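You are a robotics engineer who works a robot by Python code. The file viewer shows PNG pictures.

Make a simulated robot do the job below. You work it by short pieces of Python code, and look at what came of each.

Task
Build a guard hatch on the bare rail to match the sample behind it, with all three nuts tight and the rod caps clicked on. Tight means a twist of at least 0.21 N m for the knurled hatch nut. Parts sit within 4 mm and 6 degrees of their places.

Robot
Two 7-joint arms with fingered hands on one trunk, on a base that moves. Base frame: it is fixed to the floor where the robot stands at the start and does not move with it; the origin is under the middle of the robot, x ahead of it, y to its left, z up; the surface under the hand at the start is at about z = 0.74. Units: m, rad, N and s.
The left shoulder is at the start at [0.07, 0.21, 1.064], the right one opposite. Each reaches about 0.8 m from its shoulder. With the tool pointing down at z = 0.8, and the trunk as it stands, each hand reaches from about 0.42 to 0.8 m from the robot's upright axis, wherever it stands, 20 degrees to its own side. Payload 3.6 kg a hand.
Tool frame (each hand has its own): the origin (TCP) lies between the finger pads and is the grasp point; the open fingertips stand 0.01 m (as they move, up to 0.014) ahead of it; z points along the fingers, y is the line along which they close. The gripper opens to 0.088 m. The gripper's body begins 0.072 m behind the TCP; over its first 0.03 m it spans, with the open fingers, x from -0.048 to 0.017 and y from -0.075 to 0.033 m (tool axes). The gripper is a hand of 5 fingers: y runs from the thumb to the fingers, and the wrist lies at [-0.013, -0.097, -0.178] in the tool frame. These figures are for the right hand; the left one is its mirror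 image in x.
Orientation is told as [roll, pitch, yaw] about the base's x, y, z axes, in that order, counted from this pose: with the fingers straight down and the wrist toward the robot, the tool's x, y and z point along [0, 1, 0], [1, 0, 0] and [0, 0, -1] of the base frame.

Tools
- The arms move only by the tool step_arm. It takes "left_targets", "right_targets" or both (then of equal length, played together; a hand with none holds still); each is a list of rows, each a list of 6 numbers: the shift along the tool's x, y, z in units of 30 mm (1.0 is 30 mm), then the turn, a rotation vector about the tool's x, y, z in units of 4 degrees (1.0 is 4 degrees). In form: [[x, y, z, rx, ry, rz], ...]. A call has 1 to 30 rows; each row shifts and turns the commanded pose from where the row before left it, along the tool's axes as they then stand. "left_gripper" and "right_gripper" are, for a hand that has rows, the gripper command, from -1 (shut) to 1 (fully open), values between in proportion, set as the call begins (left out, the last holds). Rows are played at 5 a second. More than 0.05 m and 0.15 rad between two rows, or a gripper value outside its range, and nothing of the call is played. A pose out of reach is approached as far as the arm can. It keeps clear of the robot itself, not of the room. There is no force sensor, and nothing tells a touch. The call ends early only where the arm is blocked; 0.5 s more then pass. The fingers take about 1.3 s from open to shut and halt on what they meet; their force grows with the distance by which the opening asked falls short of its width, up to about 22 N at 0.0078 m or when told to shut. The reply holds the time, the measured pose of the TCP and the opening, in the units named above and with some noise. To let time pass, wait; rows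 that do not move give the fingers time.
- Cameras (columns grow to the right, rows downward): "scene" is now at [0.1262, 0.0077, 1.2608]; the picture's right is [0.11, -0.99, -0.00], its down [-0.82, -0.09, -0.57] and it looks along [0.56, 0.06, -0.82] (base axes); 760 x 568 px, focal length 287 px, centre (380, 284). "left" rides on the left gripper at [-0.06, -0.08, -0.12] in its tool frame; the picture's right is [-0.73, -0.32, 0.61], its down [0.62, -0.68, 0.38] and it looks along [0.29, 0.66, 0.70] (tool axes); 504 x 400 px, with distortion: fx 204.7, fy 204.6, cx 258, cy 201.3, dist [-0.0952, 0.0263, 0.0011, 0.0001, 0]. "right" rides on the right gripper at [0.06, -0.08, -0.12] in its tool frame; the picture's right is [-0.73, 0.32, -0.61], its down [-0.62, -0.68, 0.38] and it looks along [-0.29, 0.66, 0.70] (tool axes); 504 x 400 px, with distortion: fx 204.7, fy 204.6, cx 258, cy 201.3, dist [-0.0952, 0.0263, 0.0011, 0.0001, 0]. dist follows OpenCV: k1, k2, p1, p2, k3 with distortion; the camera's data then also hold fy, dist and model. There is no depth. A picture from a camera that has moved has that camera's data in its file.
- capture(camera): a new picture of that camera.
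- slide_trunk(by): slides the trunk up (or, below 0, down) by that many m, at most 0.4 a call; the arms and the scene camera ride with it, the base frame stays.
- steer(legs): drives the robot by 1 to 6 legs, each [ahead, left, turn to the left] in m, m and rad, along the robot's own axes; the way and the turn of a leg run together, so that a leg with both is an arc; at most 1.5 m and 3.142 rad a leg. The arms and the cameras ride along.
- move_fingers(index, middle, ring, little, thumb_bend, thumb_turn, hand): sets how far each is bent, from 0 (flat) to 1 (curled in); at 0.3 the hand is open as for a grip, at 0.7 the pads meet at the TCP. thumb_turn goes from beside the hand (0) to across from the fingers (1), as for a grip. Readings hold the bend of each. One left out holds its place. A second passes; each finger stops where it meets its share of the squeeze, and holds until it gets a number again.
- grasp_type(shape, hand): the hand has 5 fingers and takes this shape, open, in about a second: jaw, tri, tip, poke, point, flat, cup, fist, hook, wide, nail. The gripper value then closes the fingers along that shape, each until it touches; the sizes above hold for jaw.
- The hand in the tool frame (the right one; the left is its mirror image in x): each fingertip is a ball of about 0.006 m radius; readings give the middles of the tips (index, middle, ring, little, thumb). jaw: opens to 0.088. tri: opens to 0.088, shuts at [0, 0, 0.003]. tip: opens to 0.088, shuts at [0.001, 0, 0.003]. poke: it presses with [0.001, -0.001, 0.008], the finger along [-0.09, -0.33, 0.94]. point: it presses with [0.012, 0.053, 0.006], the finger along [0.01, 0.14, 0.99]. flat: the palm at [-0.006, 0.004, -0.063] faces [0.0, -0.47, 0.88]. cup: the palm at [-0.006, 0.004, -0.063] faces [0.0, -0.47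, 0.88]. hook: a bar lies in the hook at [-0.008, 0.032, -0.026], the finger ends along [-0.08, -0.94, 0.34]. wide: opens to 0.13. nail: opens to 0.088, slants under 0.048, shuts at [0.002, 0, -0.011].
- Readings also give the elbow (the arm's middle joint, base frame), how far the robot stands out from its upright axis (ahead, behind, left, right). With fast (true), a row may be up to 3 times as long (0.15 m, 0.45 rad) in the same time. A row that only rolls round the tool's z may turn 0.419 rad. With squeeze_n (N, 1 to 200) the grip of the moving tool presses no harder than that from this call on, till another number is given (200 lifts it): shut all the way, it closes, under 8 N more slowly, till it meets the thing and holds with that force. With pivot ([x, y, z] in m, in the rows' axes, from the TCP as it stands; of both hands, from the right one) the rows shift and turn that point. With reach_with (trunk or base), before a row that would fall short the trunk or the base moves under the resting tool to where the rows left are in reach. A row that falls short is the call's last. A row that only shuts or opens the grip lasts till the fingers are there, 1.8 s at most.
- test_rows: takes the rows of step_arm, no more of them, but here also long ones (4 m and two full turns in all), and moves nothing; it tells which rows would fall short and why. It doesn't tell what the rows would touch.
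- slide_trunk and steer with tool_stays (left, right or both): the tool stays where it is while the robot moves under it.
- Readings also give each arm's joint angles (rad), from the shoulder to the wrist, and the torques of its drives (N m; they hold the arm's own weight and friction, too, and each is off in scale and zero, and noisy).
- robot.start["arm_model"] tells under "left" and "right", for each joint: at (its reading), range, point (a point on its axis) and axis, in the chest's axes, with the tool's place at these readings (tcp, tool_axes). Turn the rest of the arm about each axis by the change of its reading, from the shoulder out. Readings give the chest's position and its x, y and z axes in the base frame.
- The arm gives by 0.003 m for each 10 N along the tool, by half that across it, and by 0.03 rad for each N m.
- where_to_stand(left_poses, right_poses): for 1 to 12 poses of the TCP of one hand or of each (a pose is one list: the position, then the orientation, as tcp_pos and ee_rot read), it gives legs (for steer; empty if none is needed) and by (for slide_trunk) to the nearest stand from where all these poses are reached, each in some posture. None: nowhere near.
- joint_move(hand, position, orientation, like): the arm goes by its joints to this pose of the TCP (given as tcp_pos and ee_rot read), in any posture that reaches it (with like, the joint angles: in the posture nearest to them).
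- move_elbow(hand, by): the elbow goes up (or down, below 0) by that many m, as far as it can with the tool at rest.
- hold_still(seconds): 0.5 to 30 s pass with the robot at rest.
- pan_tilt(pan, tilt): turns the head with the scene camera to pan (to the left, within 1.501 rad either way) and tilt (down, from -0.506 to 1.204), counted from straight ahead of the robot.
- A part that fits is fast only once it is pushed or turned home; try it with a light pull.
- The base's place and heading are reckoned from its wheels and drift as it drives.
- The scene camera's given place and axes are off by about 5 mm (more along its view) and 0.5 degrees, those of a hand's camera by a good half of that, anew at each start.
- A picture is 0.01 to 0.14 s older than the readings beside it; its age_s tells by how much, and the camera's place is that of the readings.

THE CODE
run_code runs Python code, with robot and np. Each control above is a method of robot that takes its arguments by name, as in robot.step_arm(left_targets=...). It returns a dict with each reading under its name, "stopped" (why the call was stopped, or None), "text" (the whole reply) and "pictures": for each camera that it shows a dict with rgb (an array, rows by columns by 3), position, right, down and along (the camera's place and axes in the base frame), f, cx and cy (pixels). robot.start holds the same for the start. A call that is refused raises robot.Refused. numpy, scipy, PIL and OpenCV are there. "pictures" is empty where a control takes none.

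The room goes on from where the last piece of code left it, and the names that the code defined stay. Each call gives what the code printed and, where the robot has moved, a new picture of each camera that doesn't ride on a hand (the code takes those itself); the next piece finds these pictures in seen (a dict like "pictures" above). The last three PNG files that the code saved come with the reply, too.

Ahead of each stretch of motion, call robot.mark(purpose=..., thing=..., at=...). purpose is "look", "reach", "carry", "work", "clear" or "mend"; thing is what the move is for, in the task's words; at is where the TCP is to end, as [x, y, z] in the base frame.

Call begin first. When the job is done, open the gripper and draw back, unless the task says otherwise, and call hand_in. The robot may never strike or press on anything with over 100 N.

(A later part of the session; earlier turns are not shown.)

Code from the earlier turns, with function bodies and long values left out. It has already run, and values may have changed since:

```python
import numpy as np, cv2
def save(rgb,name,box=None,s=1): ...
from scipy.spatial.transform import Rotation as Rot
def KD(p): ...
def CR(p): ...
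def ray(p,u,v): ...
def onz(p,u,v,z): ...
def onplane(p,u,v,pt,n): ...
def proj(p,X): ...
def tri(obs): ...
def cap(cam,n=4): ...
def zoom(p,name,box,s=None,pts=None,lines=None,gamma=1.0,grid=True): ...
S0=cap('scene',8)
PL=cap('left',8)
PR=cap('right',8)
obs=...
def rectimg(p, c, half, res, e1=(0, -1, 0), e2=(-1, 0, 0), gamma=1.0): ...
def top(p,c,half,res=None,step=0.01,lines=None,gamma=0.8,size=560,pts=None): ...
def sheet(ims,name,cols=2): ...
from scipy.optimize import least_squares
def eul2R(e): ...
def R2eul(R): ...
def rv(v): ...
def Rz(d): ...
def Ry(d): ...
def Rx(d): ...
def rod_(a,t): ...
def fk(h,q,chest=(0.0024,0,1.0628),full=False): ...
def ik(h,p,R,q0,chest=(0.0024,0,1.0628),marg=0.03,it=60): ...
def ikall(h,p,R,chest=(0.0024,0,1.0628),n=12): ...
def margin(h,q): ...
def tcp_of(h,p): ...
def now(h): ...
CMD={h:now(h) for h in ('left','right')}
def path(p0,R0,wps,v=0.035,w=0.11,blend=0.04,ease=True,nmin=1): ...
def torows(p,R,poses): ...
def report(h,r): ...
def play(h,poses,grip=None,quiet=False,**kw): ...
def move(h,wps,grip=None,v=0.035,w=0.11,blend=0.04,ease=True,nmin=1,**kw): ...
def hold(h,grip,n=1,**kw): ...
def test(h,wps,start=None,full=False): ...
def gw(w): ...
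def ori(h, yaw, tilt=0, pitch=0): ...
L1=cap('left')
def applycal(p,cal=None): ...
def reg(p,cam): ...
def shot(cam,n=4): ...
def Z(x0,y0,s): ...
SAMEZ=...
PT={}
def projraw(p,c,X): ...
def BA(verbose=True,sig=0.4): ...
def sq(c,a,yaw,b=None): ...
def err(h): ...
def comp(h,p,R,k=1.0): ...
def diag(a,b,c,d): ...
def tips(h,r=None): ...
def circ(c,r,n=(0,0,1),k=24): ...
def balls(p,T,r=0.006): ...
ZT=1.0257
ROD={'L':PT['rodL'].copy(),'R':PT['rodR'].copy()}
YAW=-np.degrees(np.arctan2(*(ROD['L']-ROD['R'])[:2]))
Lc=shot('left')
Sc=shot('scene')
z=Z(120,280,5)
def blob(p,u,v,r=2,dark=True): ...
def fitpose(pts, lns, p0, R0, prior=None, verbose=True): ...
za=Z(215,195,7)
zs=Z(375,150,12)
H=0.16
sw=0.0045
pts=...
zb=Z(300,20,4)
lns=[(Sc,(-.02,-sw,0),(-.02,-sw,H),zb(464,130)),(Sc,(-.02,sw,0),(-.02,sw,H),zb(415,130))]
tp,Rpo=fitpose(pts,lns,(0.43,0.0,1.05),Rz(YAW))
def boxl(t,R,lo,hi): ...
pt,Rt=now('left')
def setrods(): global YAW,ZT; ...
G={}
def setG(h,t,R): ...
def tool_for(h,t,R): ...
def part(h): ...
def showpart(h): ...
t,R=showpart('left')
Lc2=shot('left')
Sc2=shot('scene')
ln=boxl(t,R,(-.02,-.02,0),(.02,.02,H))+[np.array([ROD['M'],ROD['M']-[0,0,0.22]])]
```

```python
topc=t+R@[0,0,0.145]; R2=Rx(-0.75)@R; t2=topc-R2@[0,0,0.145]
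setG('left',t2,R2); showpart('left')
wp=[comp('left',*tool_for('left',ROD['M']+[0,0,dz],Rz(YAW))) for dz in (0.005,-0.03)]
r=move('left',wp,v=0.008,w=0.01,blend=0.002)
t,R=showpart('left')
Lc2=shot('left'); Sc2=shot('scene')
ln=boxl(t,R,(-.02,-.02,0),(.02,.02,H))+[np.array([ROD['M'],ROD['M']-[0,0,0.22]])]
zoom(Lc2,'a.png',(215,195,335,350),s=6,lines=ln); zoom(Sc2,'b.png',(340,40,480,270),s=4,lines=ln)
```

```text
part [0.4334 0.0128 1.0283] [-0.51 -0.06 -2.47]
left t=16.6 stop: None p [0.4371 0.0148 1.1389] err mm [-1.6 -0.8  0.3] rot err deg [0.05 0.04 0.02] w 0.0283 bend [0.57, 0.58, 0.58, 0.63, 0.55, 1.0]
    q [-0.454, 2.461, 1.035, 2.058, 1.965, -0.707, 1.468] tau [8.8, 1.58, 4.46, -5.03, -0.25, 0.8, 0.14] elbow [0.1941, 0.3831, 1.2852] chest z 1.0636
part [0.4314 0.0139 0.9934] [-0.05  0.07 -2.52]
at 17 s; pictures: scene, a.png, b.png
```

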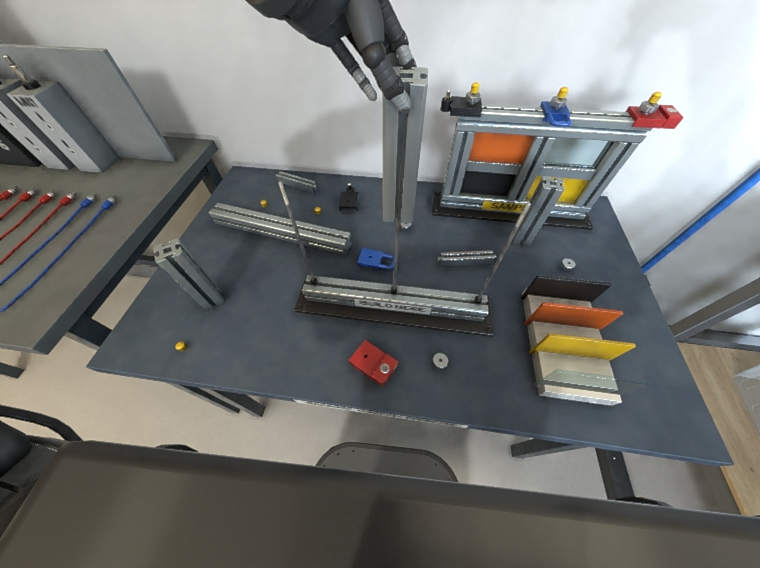

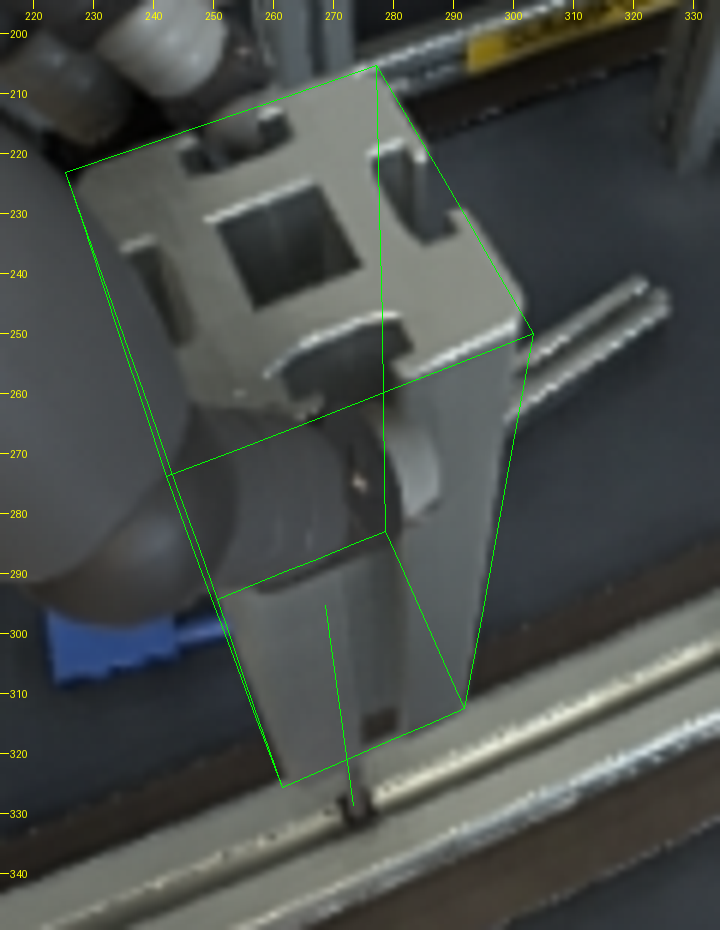

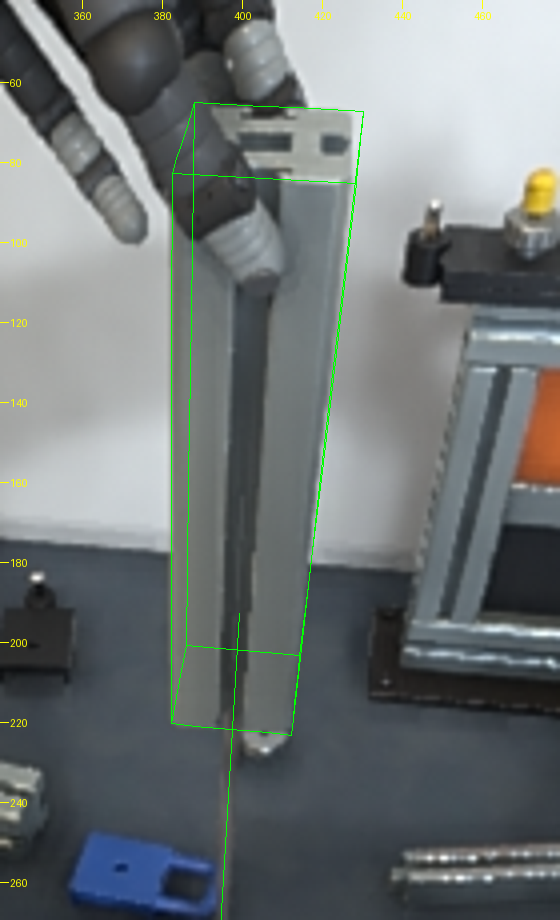

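```python
r=move('left',[comp('left',*tool_for('left',[*ROD['M'][:2],0.812],Rz(YAW)))],v=0.025)
t,R=showpart('left')
Lc3=shot('left'); Sc3=shot('scene')
ln=boxl(t,R,(-.02,-.02,0),(.02,.02,H))+[np.array([ROD['M'],ROD['M']-[0,0,0.22]])]
zoom(Lc3,'a.png',(200,150,360,370),s=4,lines=ln); zoom(Sc3,'b.png',(340,160,460,320),s=6,lines=ln)
zr=0.792
rl=[sq([*ROD['M'][:2],zr],0.04,YAW,0.357)]
sheet([top(p,(*ROD[k][:2],zr),0.035,lines=rl,size=400) for p,k in ((PL,'L'),(Lc,'L'),(L1,'L'),(PR,'R'),(Lc,'R'),(S0,'R'))],'c.png',3)
```

```text
left t=18.8 stop: None p [0.4394 0.016  0.957 ] err mm [-0.4 -0.1 -0.3] rot err deg [-0.13  0.11  0.03] w 0.0281 bend [0.57, 0.58, 0.58, 0.63, 0.55, 1.0]
    q [-0.894, 2.417, 0.97, 2.332, 0.965, -0.644, 2.147] tau [10.33, 2.2, 5.76, -2.96, -0.48, 0.19, 0.13] elbow [0.2726, 0.3945, 1.2045] chest z 1.064
part [0.4337 0.0148 0.8115] [-0.18  0.07 -2.52]
at 19 s; pictures: scene, a.png, b.png, c.png
```

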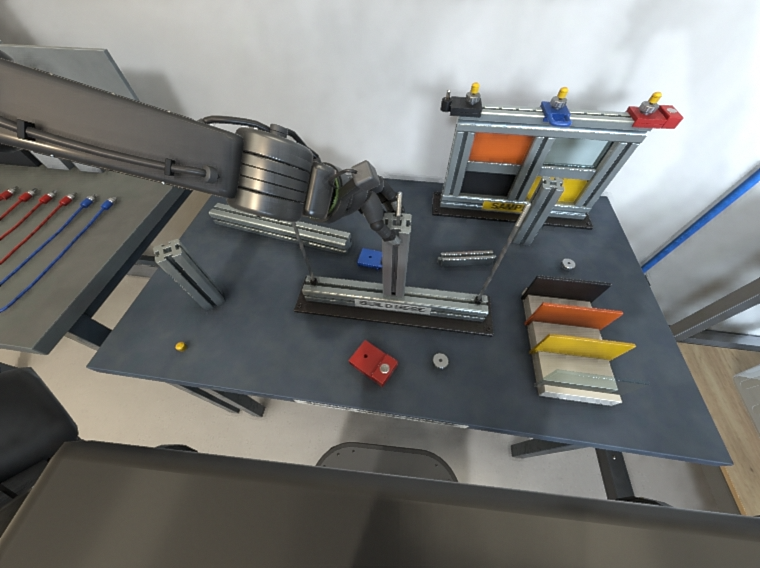

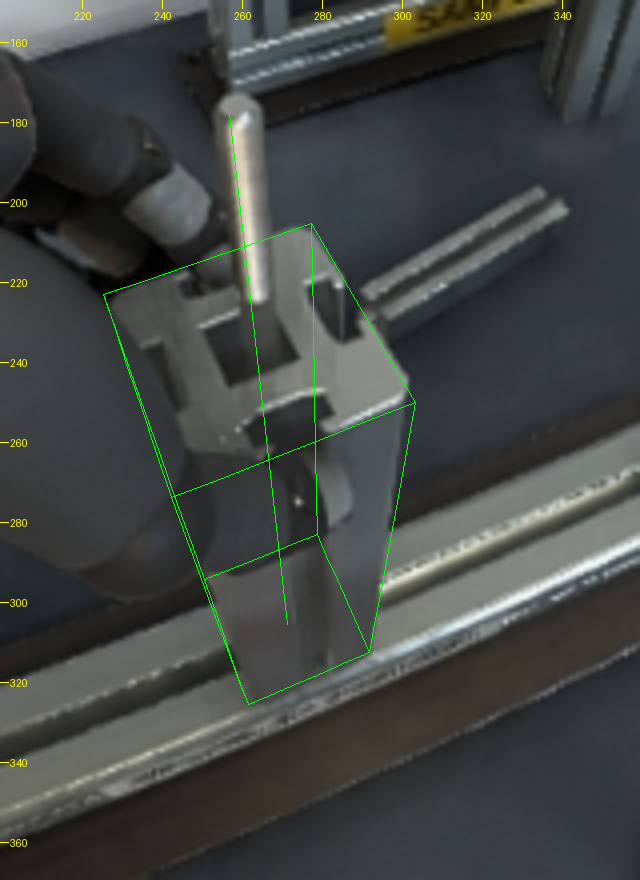

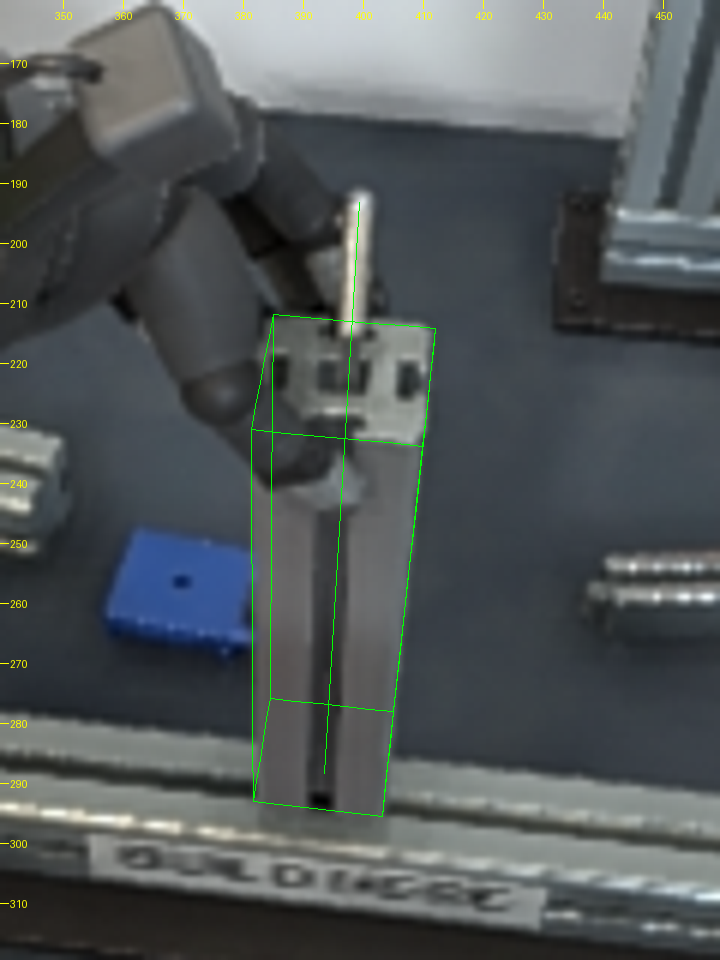

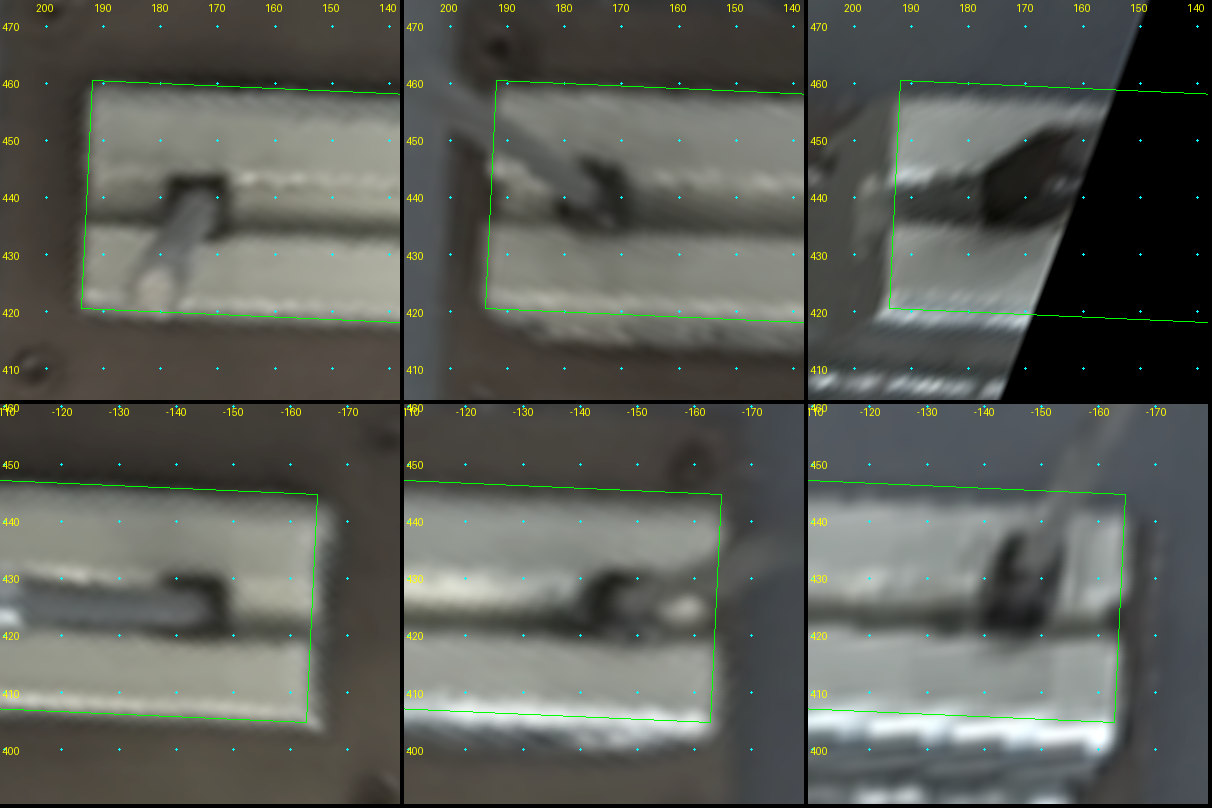

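```python
obs['rodM']=[(Lc3,*Z(200,150,4)(238,106)),(Sc3,*Z(340,160,6)(359,200))]; SAMEZ[1].append('rodM')
obs['blue'].append((Sc3,*Z(340,160,6)(182,582)))
BA(False); setrods(); print(PT['rodM'])
tt,RR=fitpose(pts,lns,(0.43,0.0,1.05),Rz(YAW))
print(tt-tp)
zoom(Lc3,'a.png',(235,165,295,255),s=10,pts=[PT['rodM'],ROD['M']])
```

```text
scene [-1.3 -0.3  0. ] [0.08 0.15 0.68] sd [1.  1.3 1.1] [0.1  0.09 0.06]
left [ 1.8 -0.4  4.2] [-0.13  0.07  0.28] sd [1.  0.9 1.3] [0.08 0.07 0.06]
right [1.  0.4 2. ] [ 0.07 -0.06  0.07] sd [1.4 1.3 1.8] [0.11 0.12 0.11]
{'L': array([0.4395, 0.1733, 1.0234]), 'R': array([ 0.4253, -0.1443,  1.0236]), 'M': array([0.4324, 0.0145, 1.0235])} -2.5565440894889044
[0.433  0.0141 1.0236]
pose [0.4264 0.0025 1.0468] rpy [-4.55  0.01 -0.04] sd [0.4 0.4 0.5] [0.14 0.13 0.84] 
 res [ 0.7 -0.1 -0.5  0.4 -0.2 -0.   0.1 -0.1 -0.1  0.1  0.4 -0.1 -0.2 -0.1 -0.1 -0.   0.4 -0.3]
[ 0.      0.0004 -0.0003]
at 19 s; pictures: a.png
```

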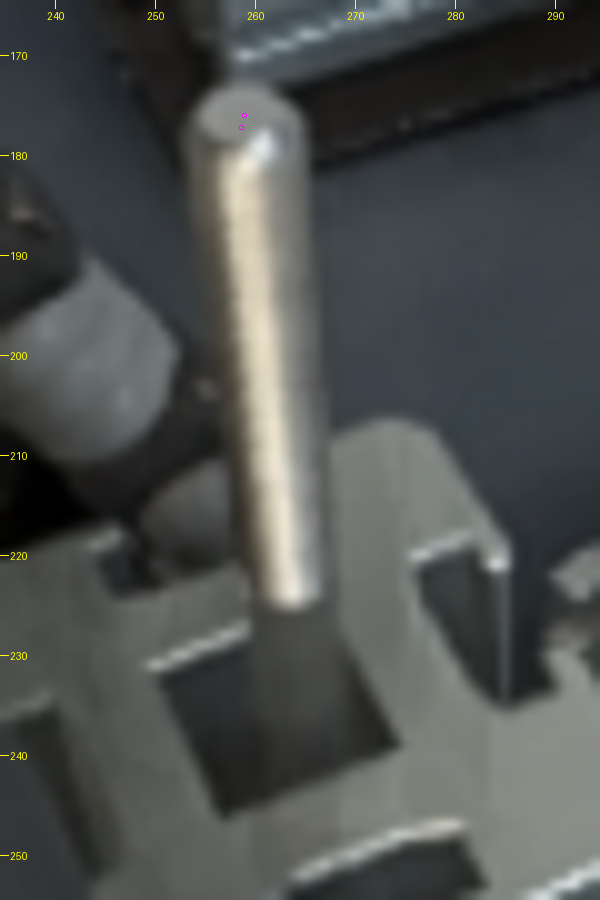

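```python
t,R=showpart('left'); c=t+R@[0,0,H]
sheet([top(Lc3,c,0.03,lines=[sq(c,.04,YAW),sq(c,.012,YAW)],size=600),top(Sc3,c,0.03,lines=[sq(c,.04,YAW),sq(c,.012,YAW)],size=600)],'a.png')
```

```text
part [0.4337 0.0148 0.8115] [-0.18  0.07 -2.52]
at 19 s; pictures: a.png
```

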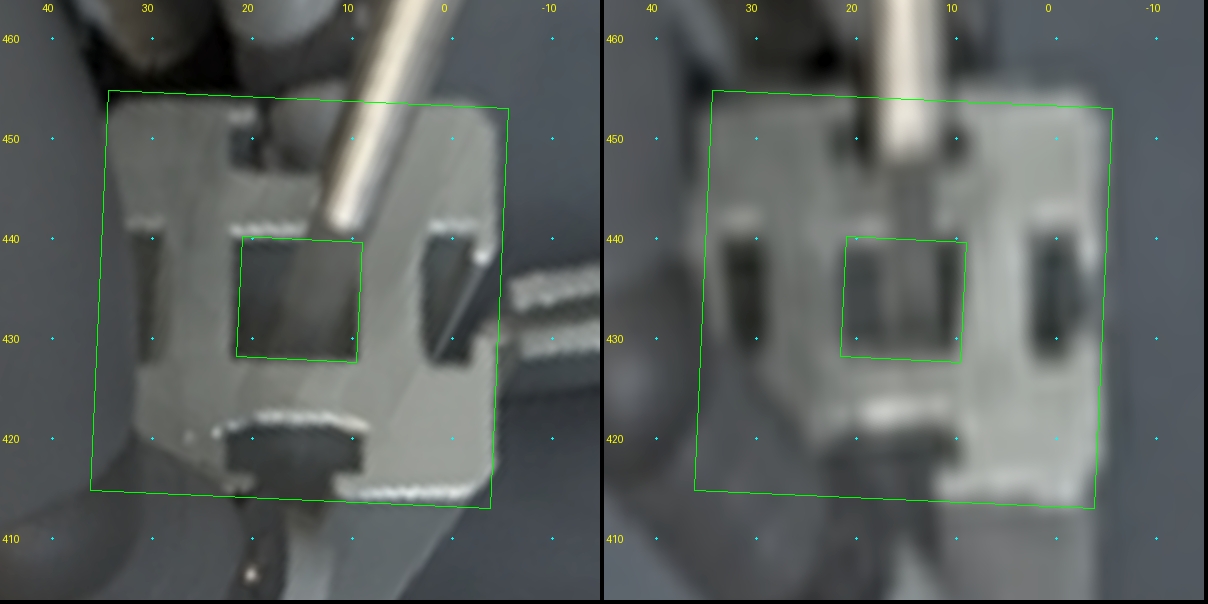

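```python
setG('left',t+[0,0.0003,0],Rz(2.7)@R)
ROD['M'][:2]=(0.4327,0.0143)
wp=[comp('left',*tool_for('left',[*ROD['M'][:2],z_],Rz(YAW))) for z_ in (0.805,0.790)]
r=move('left',wp,v=0.006,w=0.03,blend=0.002)
t,R=showpart('left')
Lc3=shot('left'); Sc3=shot('scene')
ln=boxl(t,R,(-.02,-.02,0),(.02,.02,H))
zoom(Lc3,'a.png',(200,130,360,370),s=4,lines=ln); zoom(Sc3,'b.png',(340,160,460,320),s=6)
```

```text
left t=20.4 stop: None p [0.4371 0.0141 0.9369] err mm [-1.5 -0.6  1.1] rot err deg [-0.19 -0.17 -0.01] w 0.0281 bend [0.57, 0.58, 0.58, 0.63, 0.55, 1.0]
    q [-0.963, 2.412, 0.958, 2.33, 0.869, -0.618, 2.142] tau [10.62, 1.32, 5.91, -2.05, -0.35, 0.3, 0.18] elbow [0.2813, 0.4019, 1.1877] chest z 1.064
part [0.4323 0.0137 0.7913] [-0.05 -0.29 -2.6 ]
at 20 s; pictures: scene, a.png, b.png
```

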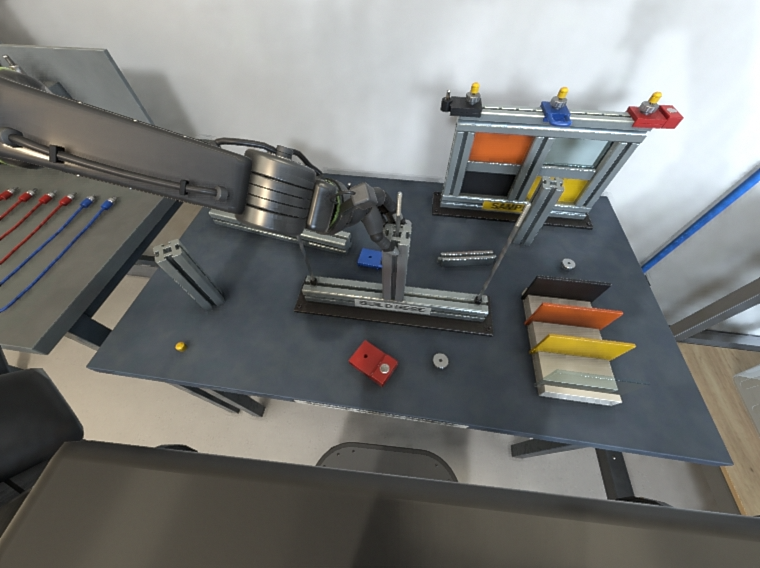

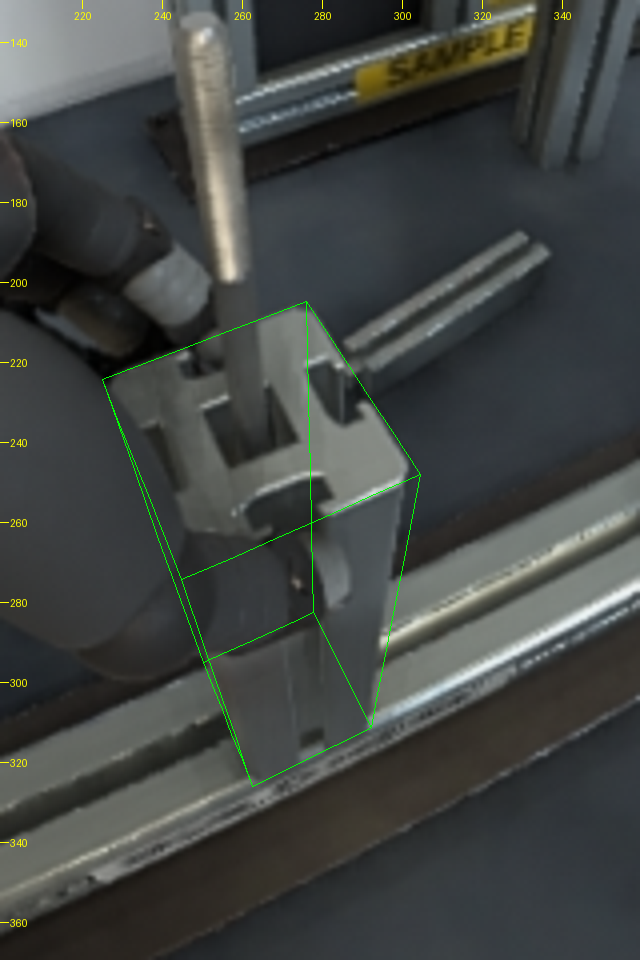

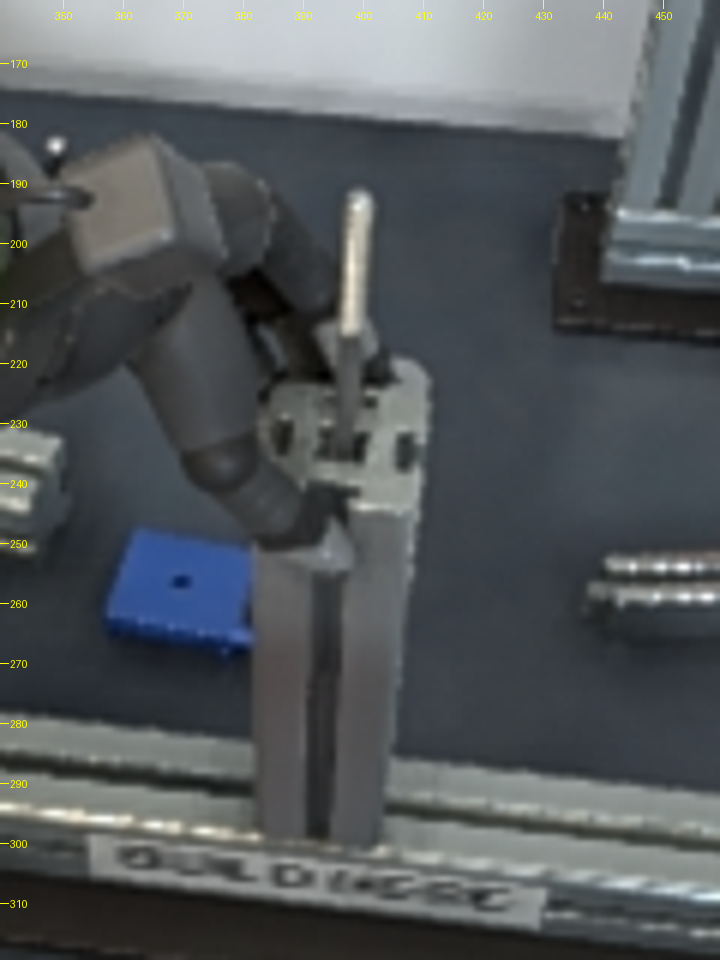

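```python
robot.mark(purpose='clear',thing='first post',at=[0.437,0.03,1.07])
r=hold('left',gw(0.07),quiet=True)
Ld=shot('left')
P2=PT['post2'].copy(); Rg=ori('left',38,40); print(P2)
g2=P2+Rg@[0,0.004,0]+[0,0,-0.018]
robot.mark(purpose='reach',thing='second post',at=[float(a) for a in g2])
p0,R0_=CMD['left']
r=move('left',[(p0+[0,0.005,0.135],R0_),((0.42,0.30,1.075),ori('left',30,40)),((g2[0],g2[1],1.01),Rg),(g2+[0,0,0.04],Rg)],blend=0.05)
Le=shot('left'); Se=shot('scene')
c=np.array([*ROD['M'][:2],0.951])
sheet([top(Ld,c,0.03,lines=[sq(c,.04,YAW),sq(c,.012,YAW)]),top(Se,c,0.03,lines=[sq(c,.04,YAW),sq(c,.012,YAW)]),top(Le,P2,0.03,lines=[sq(P2,.04,38),sq(P2,.012,38)]),top(Se,P2,0.03,lines=[sq(P2,.04,38),sq(P2,.012,38)])],'a.png')
save(Le['rgb'],'b.png',None,2.5)
```

```text
[0.4091 0.3931 0.9022]
left t=26.6 stop: None p [0.4098 0.3958 0.9244] err mm [-2.4  0.2  0.3] rot err deg [ 0.15 -0.25  0.  ] w 0.0701 bend [0.38, 0.39, 0.38, 0.38, 0.38, 0.98]
    q [-0.752, 1.023, 0.995, 2.33, 1.154, -1.061, 1.216] tau [2.09, 7.68, 5.23, 0.28, -0.11, 0.57, 0.05] elbow [-0.0098, 0.4843, 0.9518] chest z 1.0623
at 27 s; pictures: scene, a.png, b.png
```

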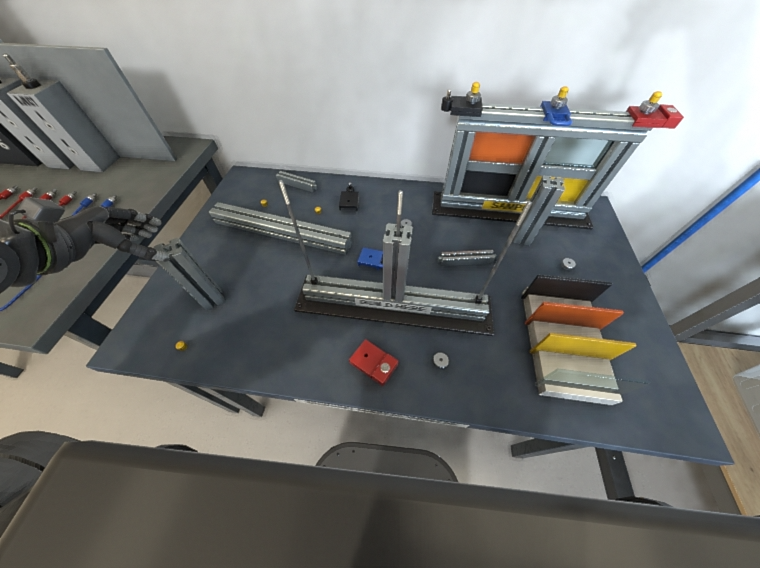

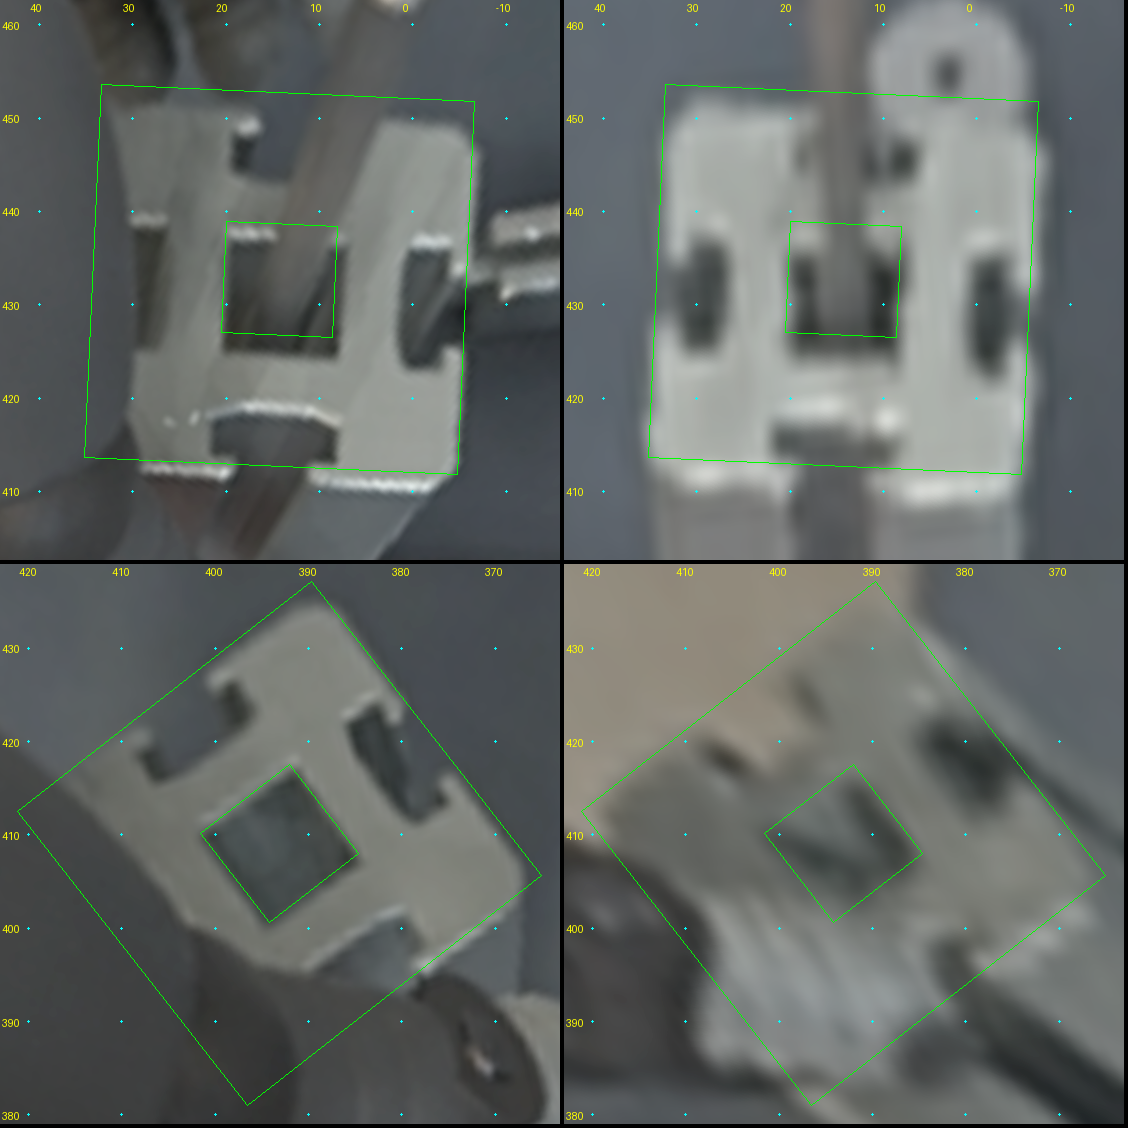

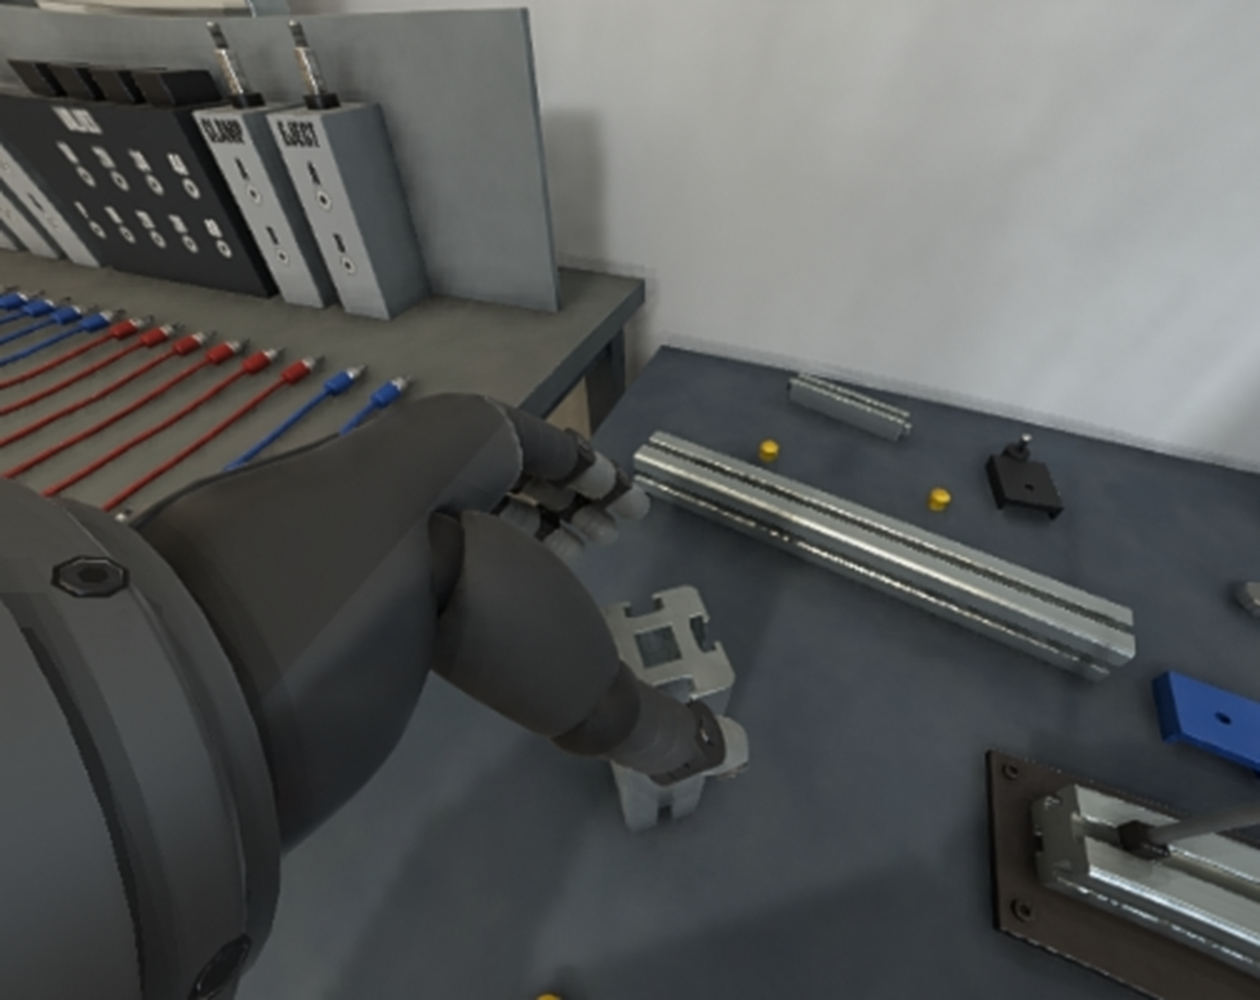

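```python
ZR=0.7892
r=move('left',[comp('left',g2+[-0.0002,0.0002,0],Rg)],v=0.02,quiet=True)
r=hold('left',-1); print(r['left_fingertips'])
robot.mark(purpose='carry',thing='second post',at=[0.444,0.173,0.935])
Rp=ori('left',YAW,35.5)
p0,R0_=CMD['left']
wp=[(p0+[0,0,0.09],R0_),((0.43,0.30,1.17),ori('left',15,37)),((0.446,0.173,1.188),Rp)]
test('left',wp+[((0.446,0.173,0.935),Rp)])
```

```text
left t=29.7 stop: None p [0.4116 0.396  0.8855] err mm [-2.9  0.5  1.6] rot err deg [ 0.15 -0.12  0.08] w 0.0354 bend [0.56, 0.54, 0.54, 0.62, 0.51, 1.0]
    q [-0.763, 0.986, 0.874, 2.307, 1.066, -0.97, 1.203] tau [1.62, 7.07, 5.1, 0.99, -0.04, 0.54, 0.07] elbow [-0.0179, 0.4791, 0.9406] chest z 1.0623
[[-0.0051, 0.0211, 0.0043], [0.0094, 0.0239, 0.003], [0.0234, 0.0233, -0.0003], [0.036, 0.0178, -0.0106], [0.0007, -0.0278, 0.0034]]
every row is in reach
left fingertips at the last pose, as now bent (base frame): [[0.465, 0.165, 0.936], [0.468, 0.178, 0.928], [0.468, 0.19, 0.923], [0.463, 0.207, 0.924], [0.416, 0.172, 0.934]]
at 30 s; pictures: scene
```

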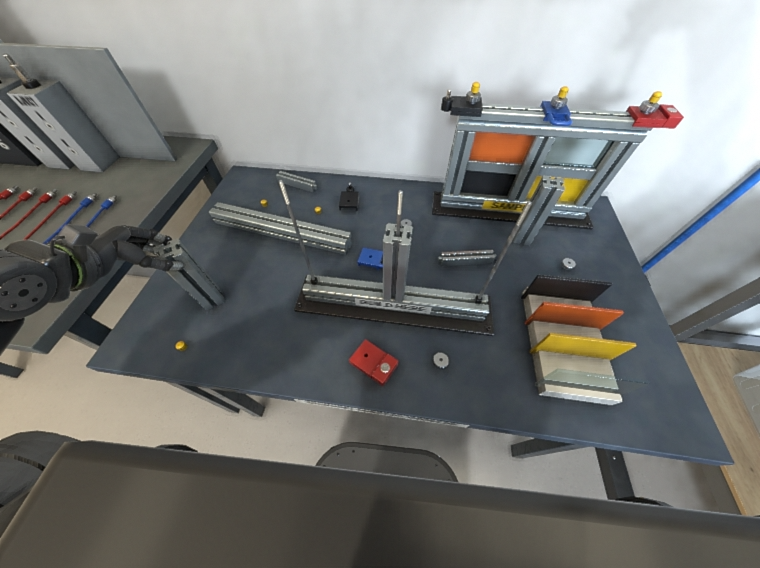

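```python
r=move('left',wp,blend=0.05); print(r['left_fingertips'])
Lc=shot('left'); Sc=shot('scene')
print(zoom(Lc,'a.png',(215,195,335,350),s=7))
print(zoom(Sc,'b.png',(190,0,330,220),s=5))
```

```text
left t=33.1 stop: None p [0.4453 0.1736 1.1897] err mm [-0.7  0.6  1.7] rot err deg [ 0.26 -0.36  0.15] w 0.0291 bend [0.55, 0.56, 0.57, 0.62, 0.55, 1.0]
    q [-0.583, 2.026, 1.285, 1.916, 2.047, -1.136, 1.044] tau [7.82, 6.15, 5.64, -3.88, 0.02, 0.97, 0.05] elbow [0.1643, 0.4703, 1.1955] chest z 1.0669
[[-0.0064, 0.0217, 0.0037], [0.0086, 0.0224, 0.0034], [0.0229, 0.0205, -0.0001], [0.036, 0.0178, -0.0106], [-0.0014, -0.0232, 0.0025]]
7
5
at 33 s; pictures: scene, a.png, b.png
```

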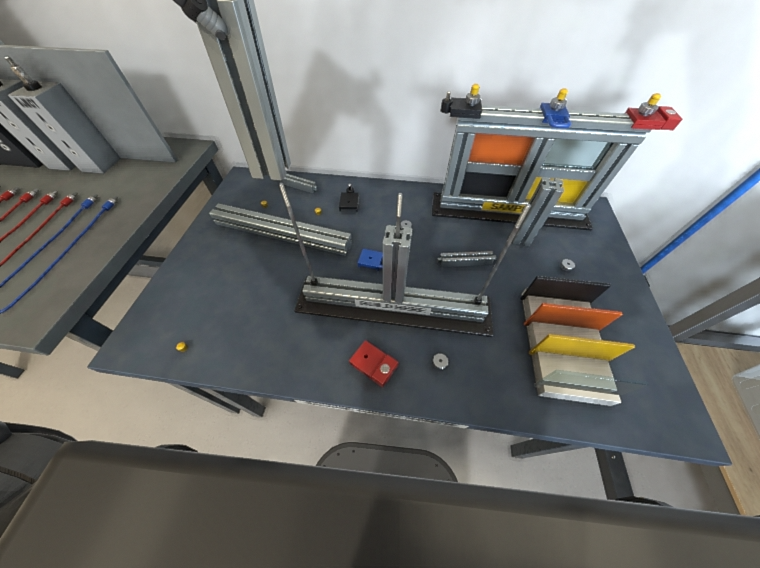

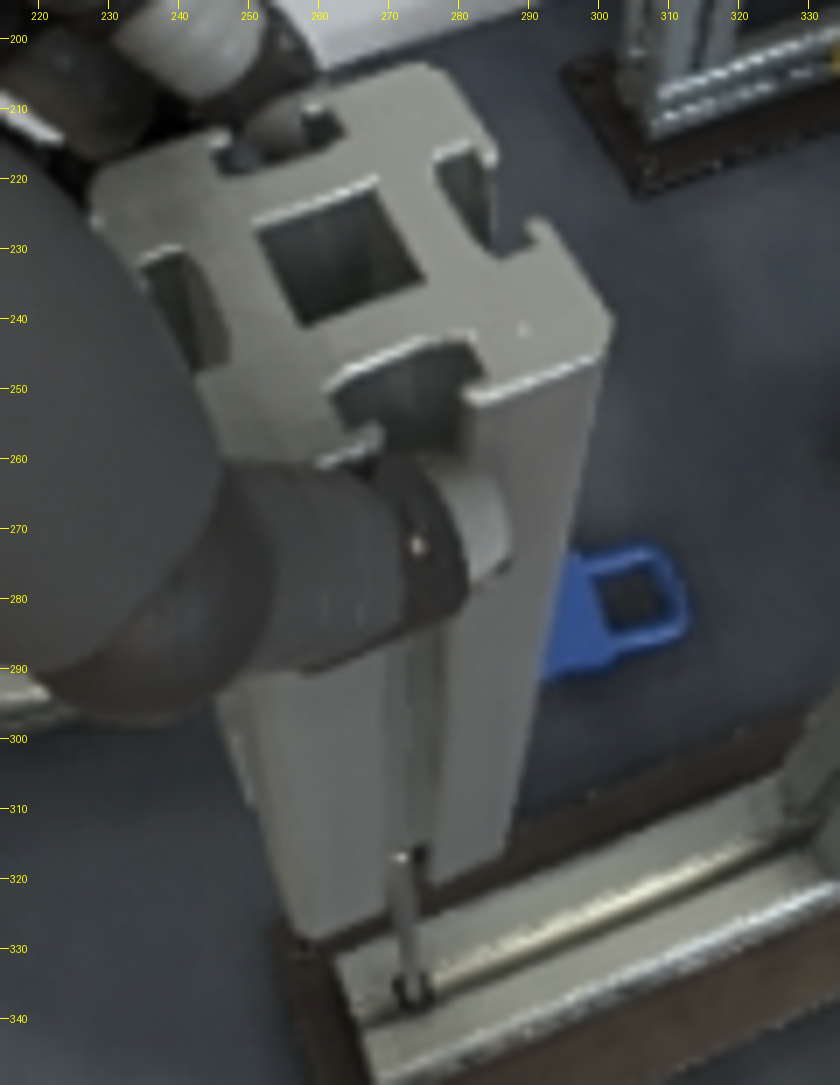

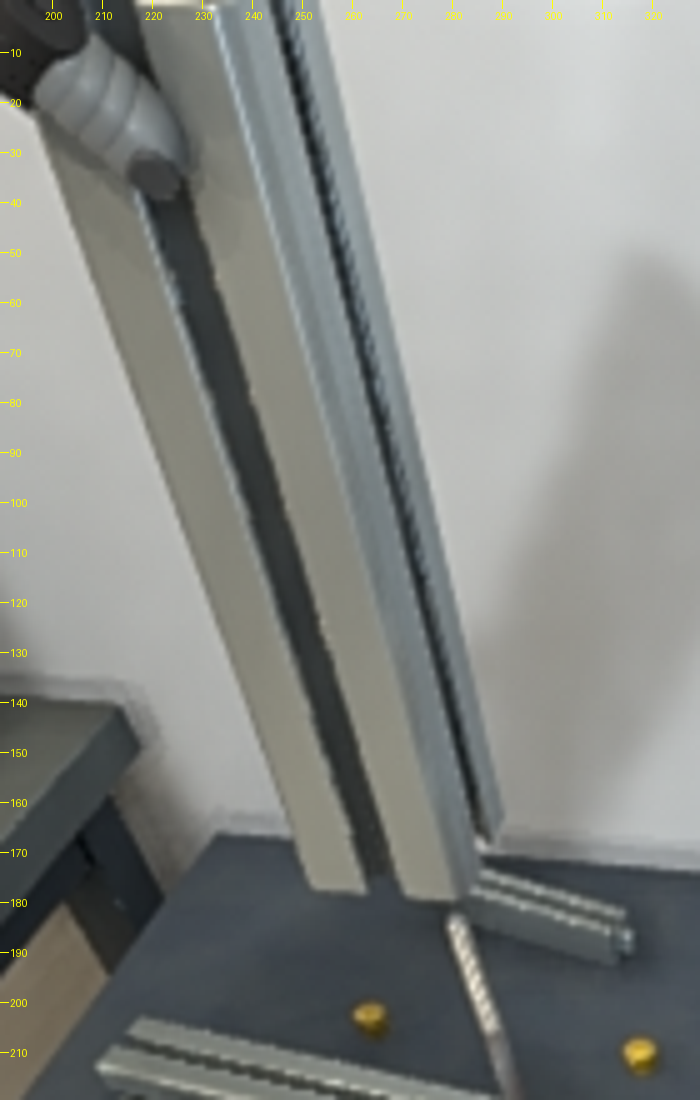

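```python
za=Z(215,195,7); zs=Z(190,0,5)
pts=[(Lc,(.006,.006,H),za(254,226)),(Lc,(.006,-.006,H),za(376,184)),(Lc,(-.006,-.006,H),za(427,281)),(Lc,(-.006,.006,H),za(303,327)),
     (Lc,(-.02,sw,0),za(391,906)),(Lc,(-.02,-sw,0),za(432,888)),(Sc,(-.02,sw,0),zs(367,894)),(Sc,(-.02,-sw,0),zs(405,897))]
lns=[(Sc,(-.02,-sw,0),(-.02,-sw,H),zs(281,500)),(Sc,(-.02,sw,0),(-.02,sw,H),zs(241,500))]
lns+=[(Lc,(-.02,-.02,H),(.02,-.02,H),za(*a)) for a in ((470,108),(585,279))]+[(Lc,(.02,-.02,H),(.02,.02,H),za(*a)) for a in ((140,154),(380,71))]
tp,Rpo=fitpose(pts,lns,(0.44,0.18,1.05),Rz(YAW))
setG('left',tp,Rpo)
r=move('left',[comp('left',*tool_for('left',ROD['L']+[0,0,0.008],Rz(YAW)))],v=0.012,w=0.04)
t,R=showpart('left')
Lc2=shot('left'); Sc2=shot('scene')
def postl(t,R):
    l=boxl(t,R,(-.02,-.02,0),(.02,.02,H))
    return l+[t+np.array(a)@R.T for a in ([(-.02,sw,0),(-.02,sw,.03)],[(-.02,-sw,0),(-.02,-sw,.03)],[(.006,.006,H),(.006,-.006,H),(-.006,-.006,H),(-.006,.006,H),(.006,.006,H)])]
ln=postl(t,R)+[np.array([ROD['L'],ROD['L']-[0,0,0.22]])]
zoom(Lc2,'a.png',(215,195,335,350),s=6,lines=ln); zoom(Sc2,'b.png',(190,10,330,230),s=5,lines=ln)
```

```text
pose [0.4388 0.1789 1.0459] rpy [2.6  1.08 0.77] sd [0.4 0.4 0.4] [0.17 0.14 0.69] 
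 res [ 0.5  0.4 -0.8  0.7 -0.6 -0.1  0.1 -0.4 -0.5  0.3  0.5 -0.3  0.2 -0.1 -0.1 -0.1 -0.3  0.3 -0.4 -0.3 -0.2  0.2]
left t=34.4 stop: None p [0.4422 0.1742 1.1753] err mm [-1.7  0.5  1.6] rot err deg [ 0.17 -0.23  0.13] w 0.0291 bend [0.55, 0.56, 0.57, 0.62, 0.55, 1.0]
    q [-0.621, 1.967, 1.279, 1.962, 2.07, -1.065, 0.979] tau [7.93, 6.68, 5.81, -3.57, 0.05, 0.9, 0.12] elbow [0.1577, 0.4836, 1.1799] chest z 1.0669
part [0.4381 0.173  1.0313] [-0.1   0.13 -2.58]
at 34 s; pictures: scene, a.png, b.png
```

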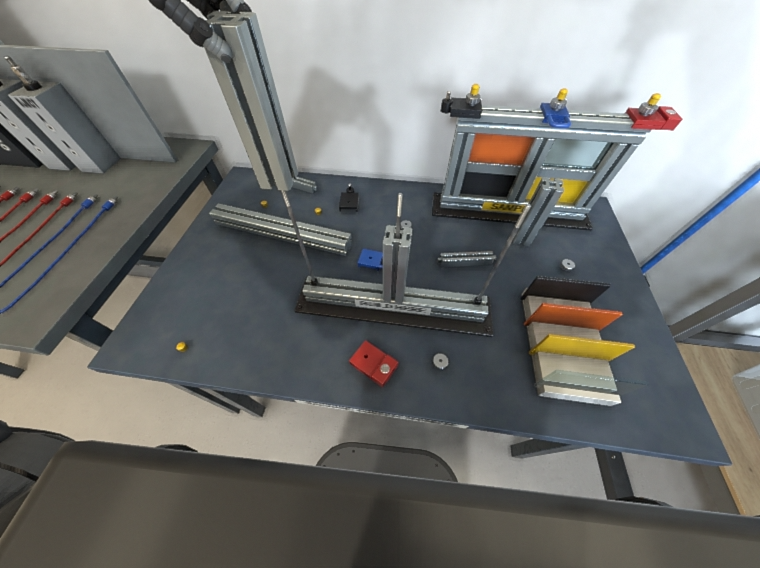

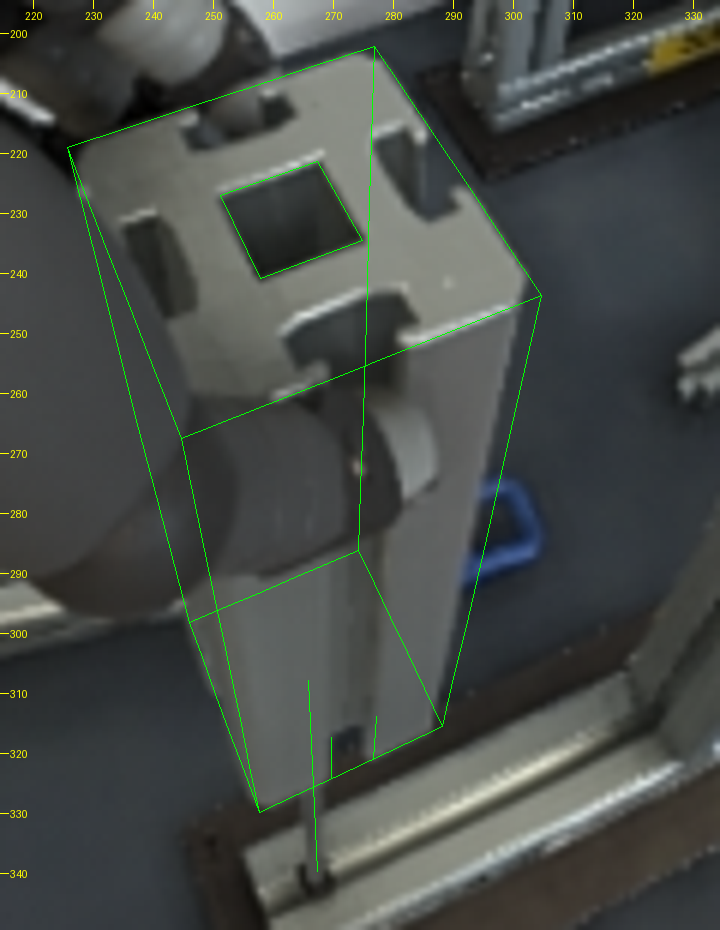

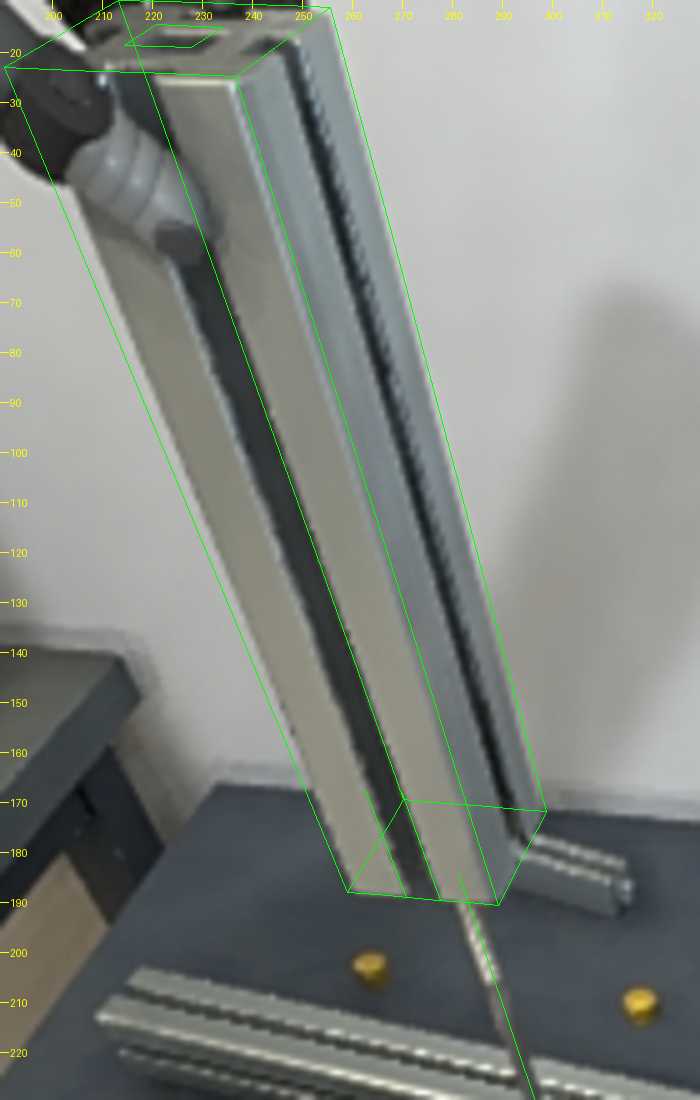

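```python
def shift(pa,pb,box,m=8):
    x0,y0,x1,y1=box; a=cv2.cvtColor(pa['rgb'],cv2.COLOR_RGB2GRAY); b=cv2.cvtColor(pb['rgb'],cv2.COLOR_RGB2GRAY)
    s=cv2.matchTemplate(b[y0-m:y1+m,x0-m:x1+m],a[y0:y1,x0:x1],cv2.TM_CCOEFF_NORMED); j,i=np.unravel_index(s.argmax(),s.shape)
    def sub(l,c,r): return 0.5*(l-r)/(l-2*c+r) if (l-2*c+r)!=0 else 0
    di=sub(*s[j,i-1:i+2]) if 0<i<2*m else 0; dj=sub(*s[j-1:j+2,i]) if 0<j<2*m else 0
    return np.array([i+di-m,j+dj-m]),s.max()
wp=[comp('left',*tool_for('left',ROD['L']+[0,0,dz],Rz(YAW))) for dz in (0.005,-0.02)]
r=move('left',wp,v=0.009,w=0.01,blend=0.002)
d,sc=shift(Lc2,shot('left',1),(245,215,285,250)); print(d,sc)
if np.linalg.norm(d)<1.5:
    r=move('left',[comp('left',*tool_for('left',[*ROD['L'][:2],0.809],Rz(YAW)))],v=0.028)
t,R=showpart('left')
Lc3=shot('left'); Sc3=shot('scene')
ln=postl(t,R)+[np.array([ROD['L'],ROD['L']-[0,0,0.22]])]
zoom(Lc3,'a.png',(200,150,360,370),s=4,lines=ln); zoom(Sc3,'b.png',(240,160,360,320),s=6,lines=ln)
c=t+R@[0,0,H]
sheet([top(Lc3,c,0.03,lines=[sq(c,.04,YAW),sq(c,.012,YAW)],size=500)],'c.png')
```

```text
left t=35.7 stop: None p [0.4426 0.1731 1.1465] err mm [-2.3 -0.7  0.8] rot err deg [ 0.05 -0.1   0.2 ] w 0.0285 bend [0.55, 0.56, 0.57, 0.62, 0.55, 1.0]
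    q [-0.667, 1.929, 1.276, 2.021, 2.019, -1.025, 0.991] tau [7.69, 5.45, 5.93, -3.25, -0.06, 0.99, 0.11] elbow [0.1563, 0.4866, 1.1623] chest z 1.0638
[0.1292 0.4298] 0.9646284
left t=37.9 stop: None p [0.4429 0.1754 0.9514] err mm [-2.6  0.3 -0.7] rot err deg [-0.15  0.18  0.21] w 0.0285 bend [0.55, 0.56, 0.57, 0.62, 0.55, 1.0]
    q [-0.853, 1.768, 0.871, 2.295, 1.531, -0.588, 1.072] tau [7.82, 5.03, 6.38, -1.29, -0.03, 0.85, 0.18] elbow [0.145, 0.5054, 1.1047] chest z 1.0635
part [0.4384 0.1739 0.8075] [-0.2   0.28 -2.54]
at 38 s; pictures: scene, a.png, b.png, c.png
```

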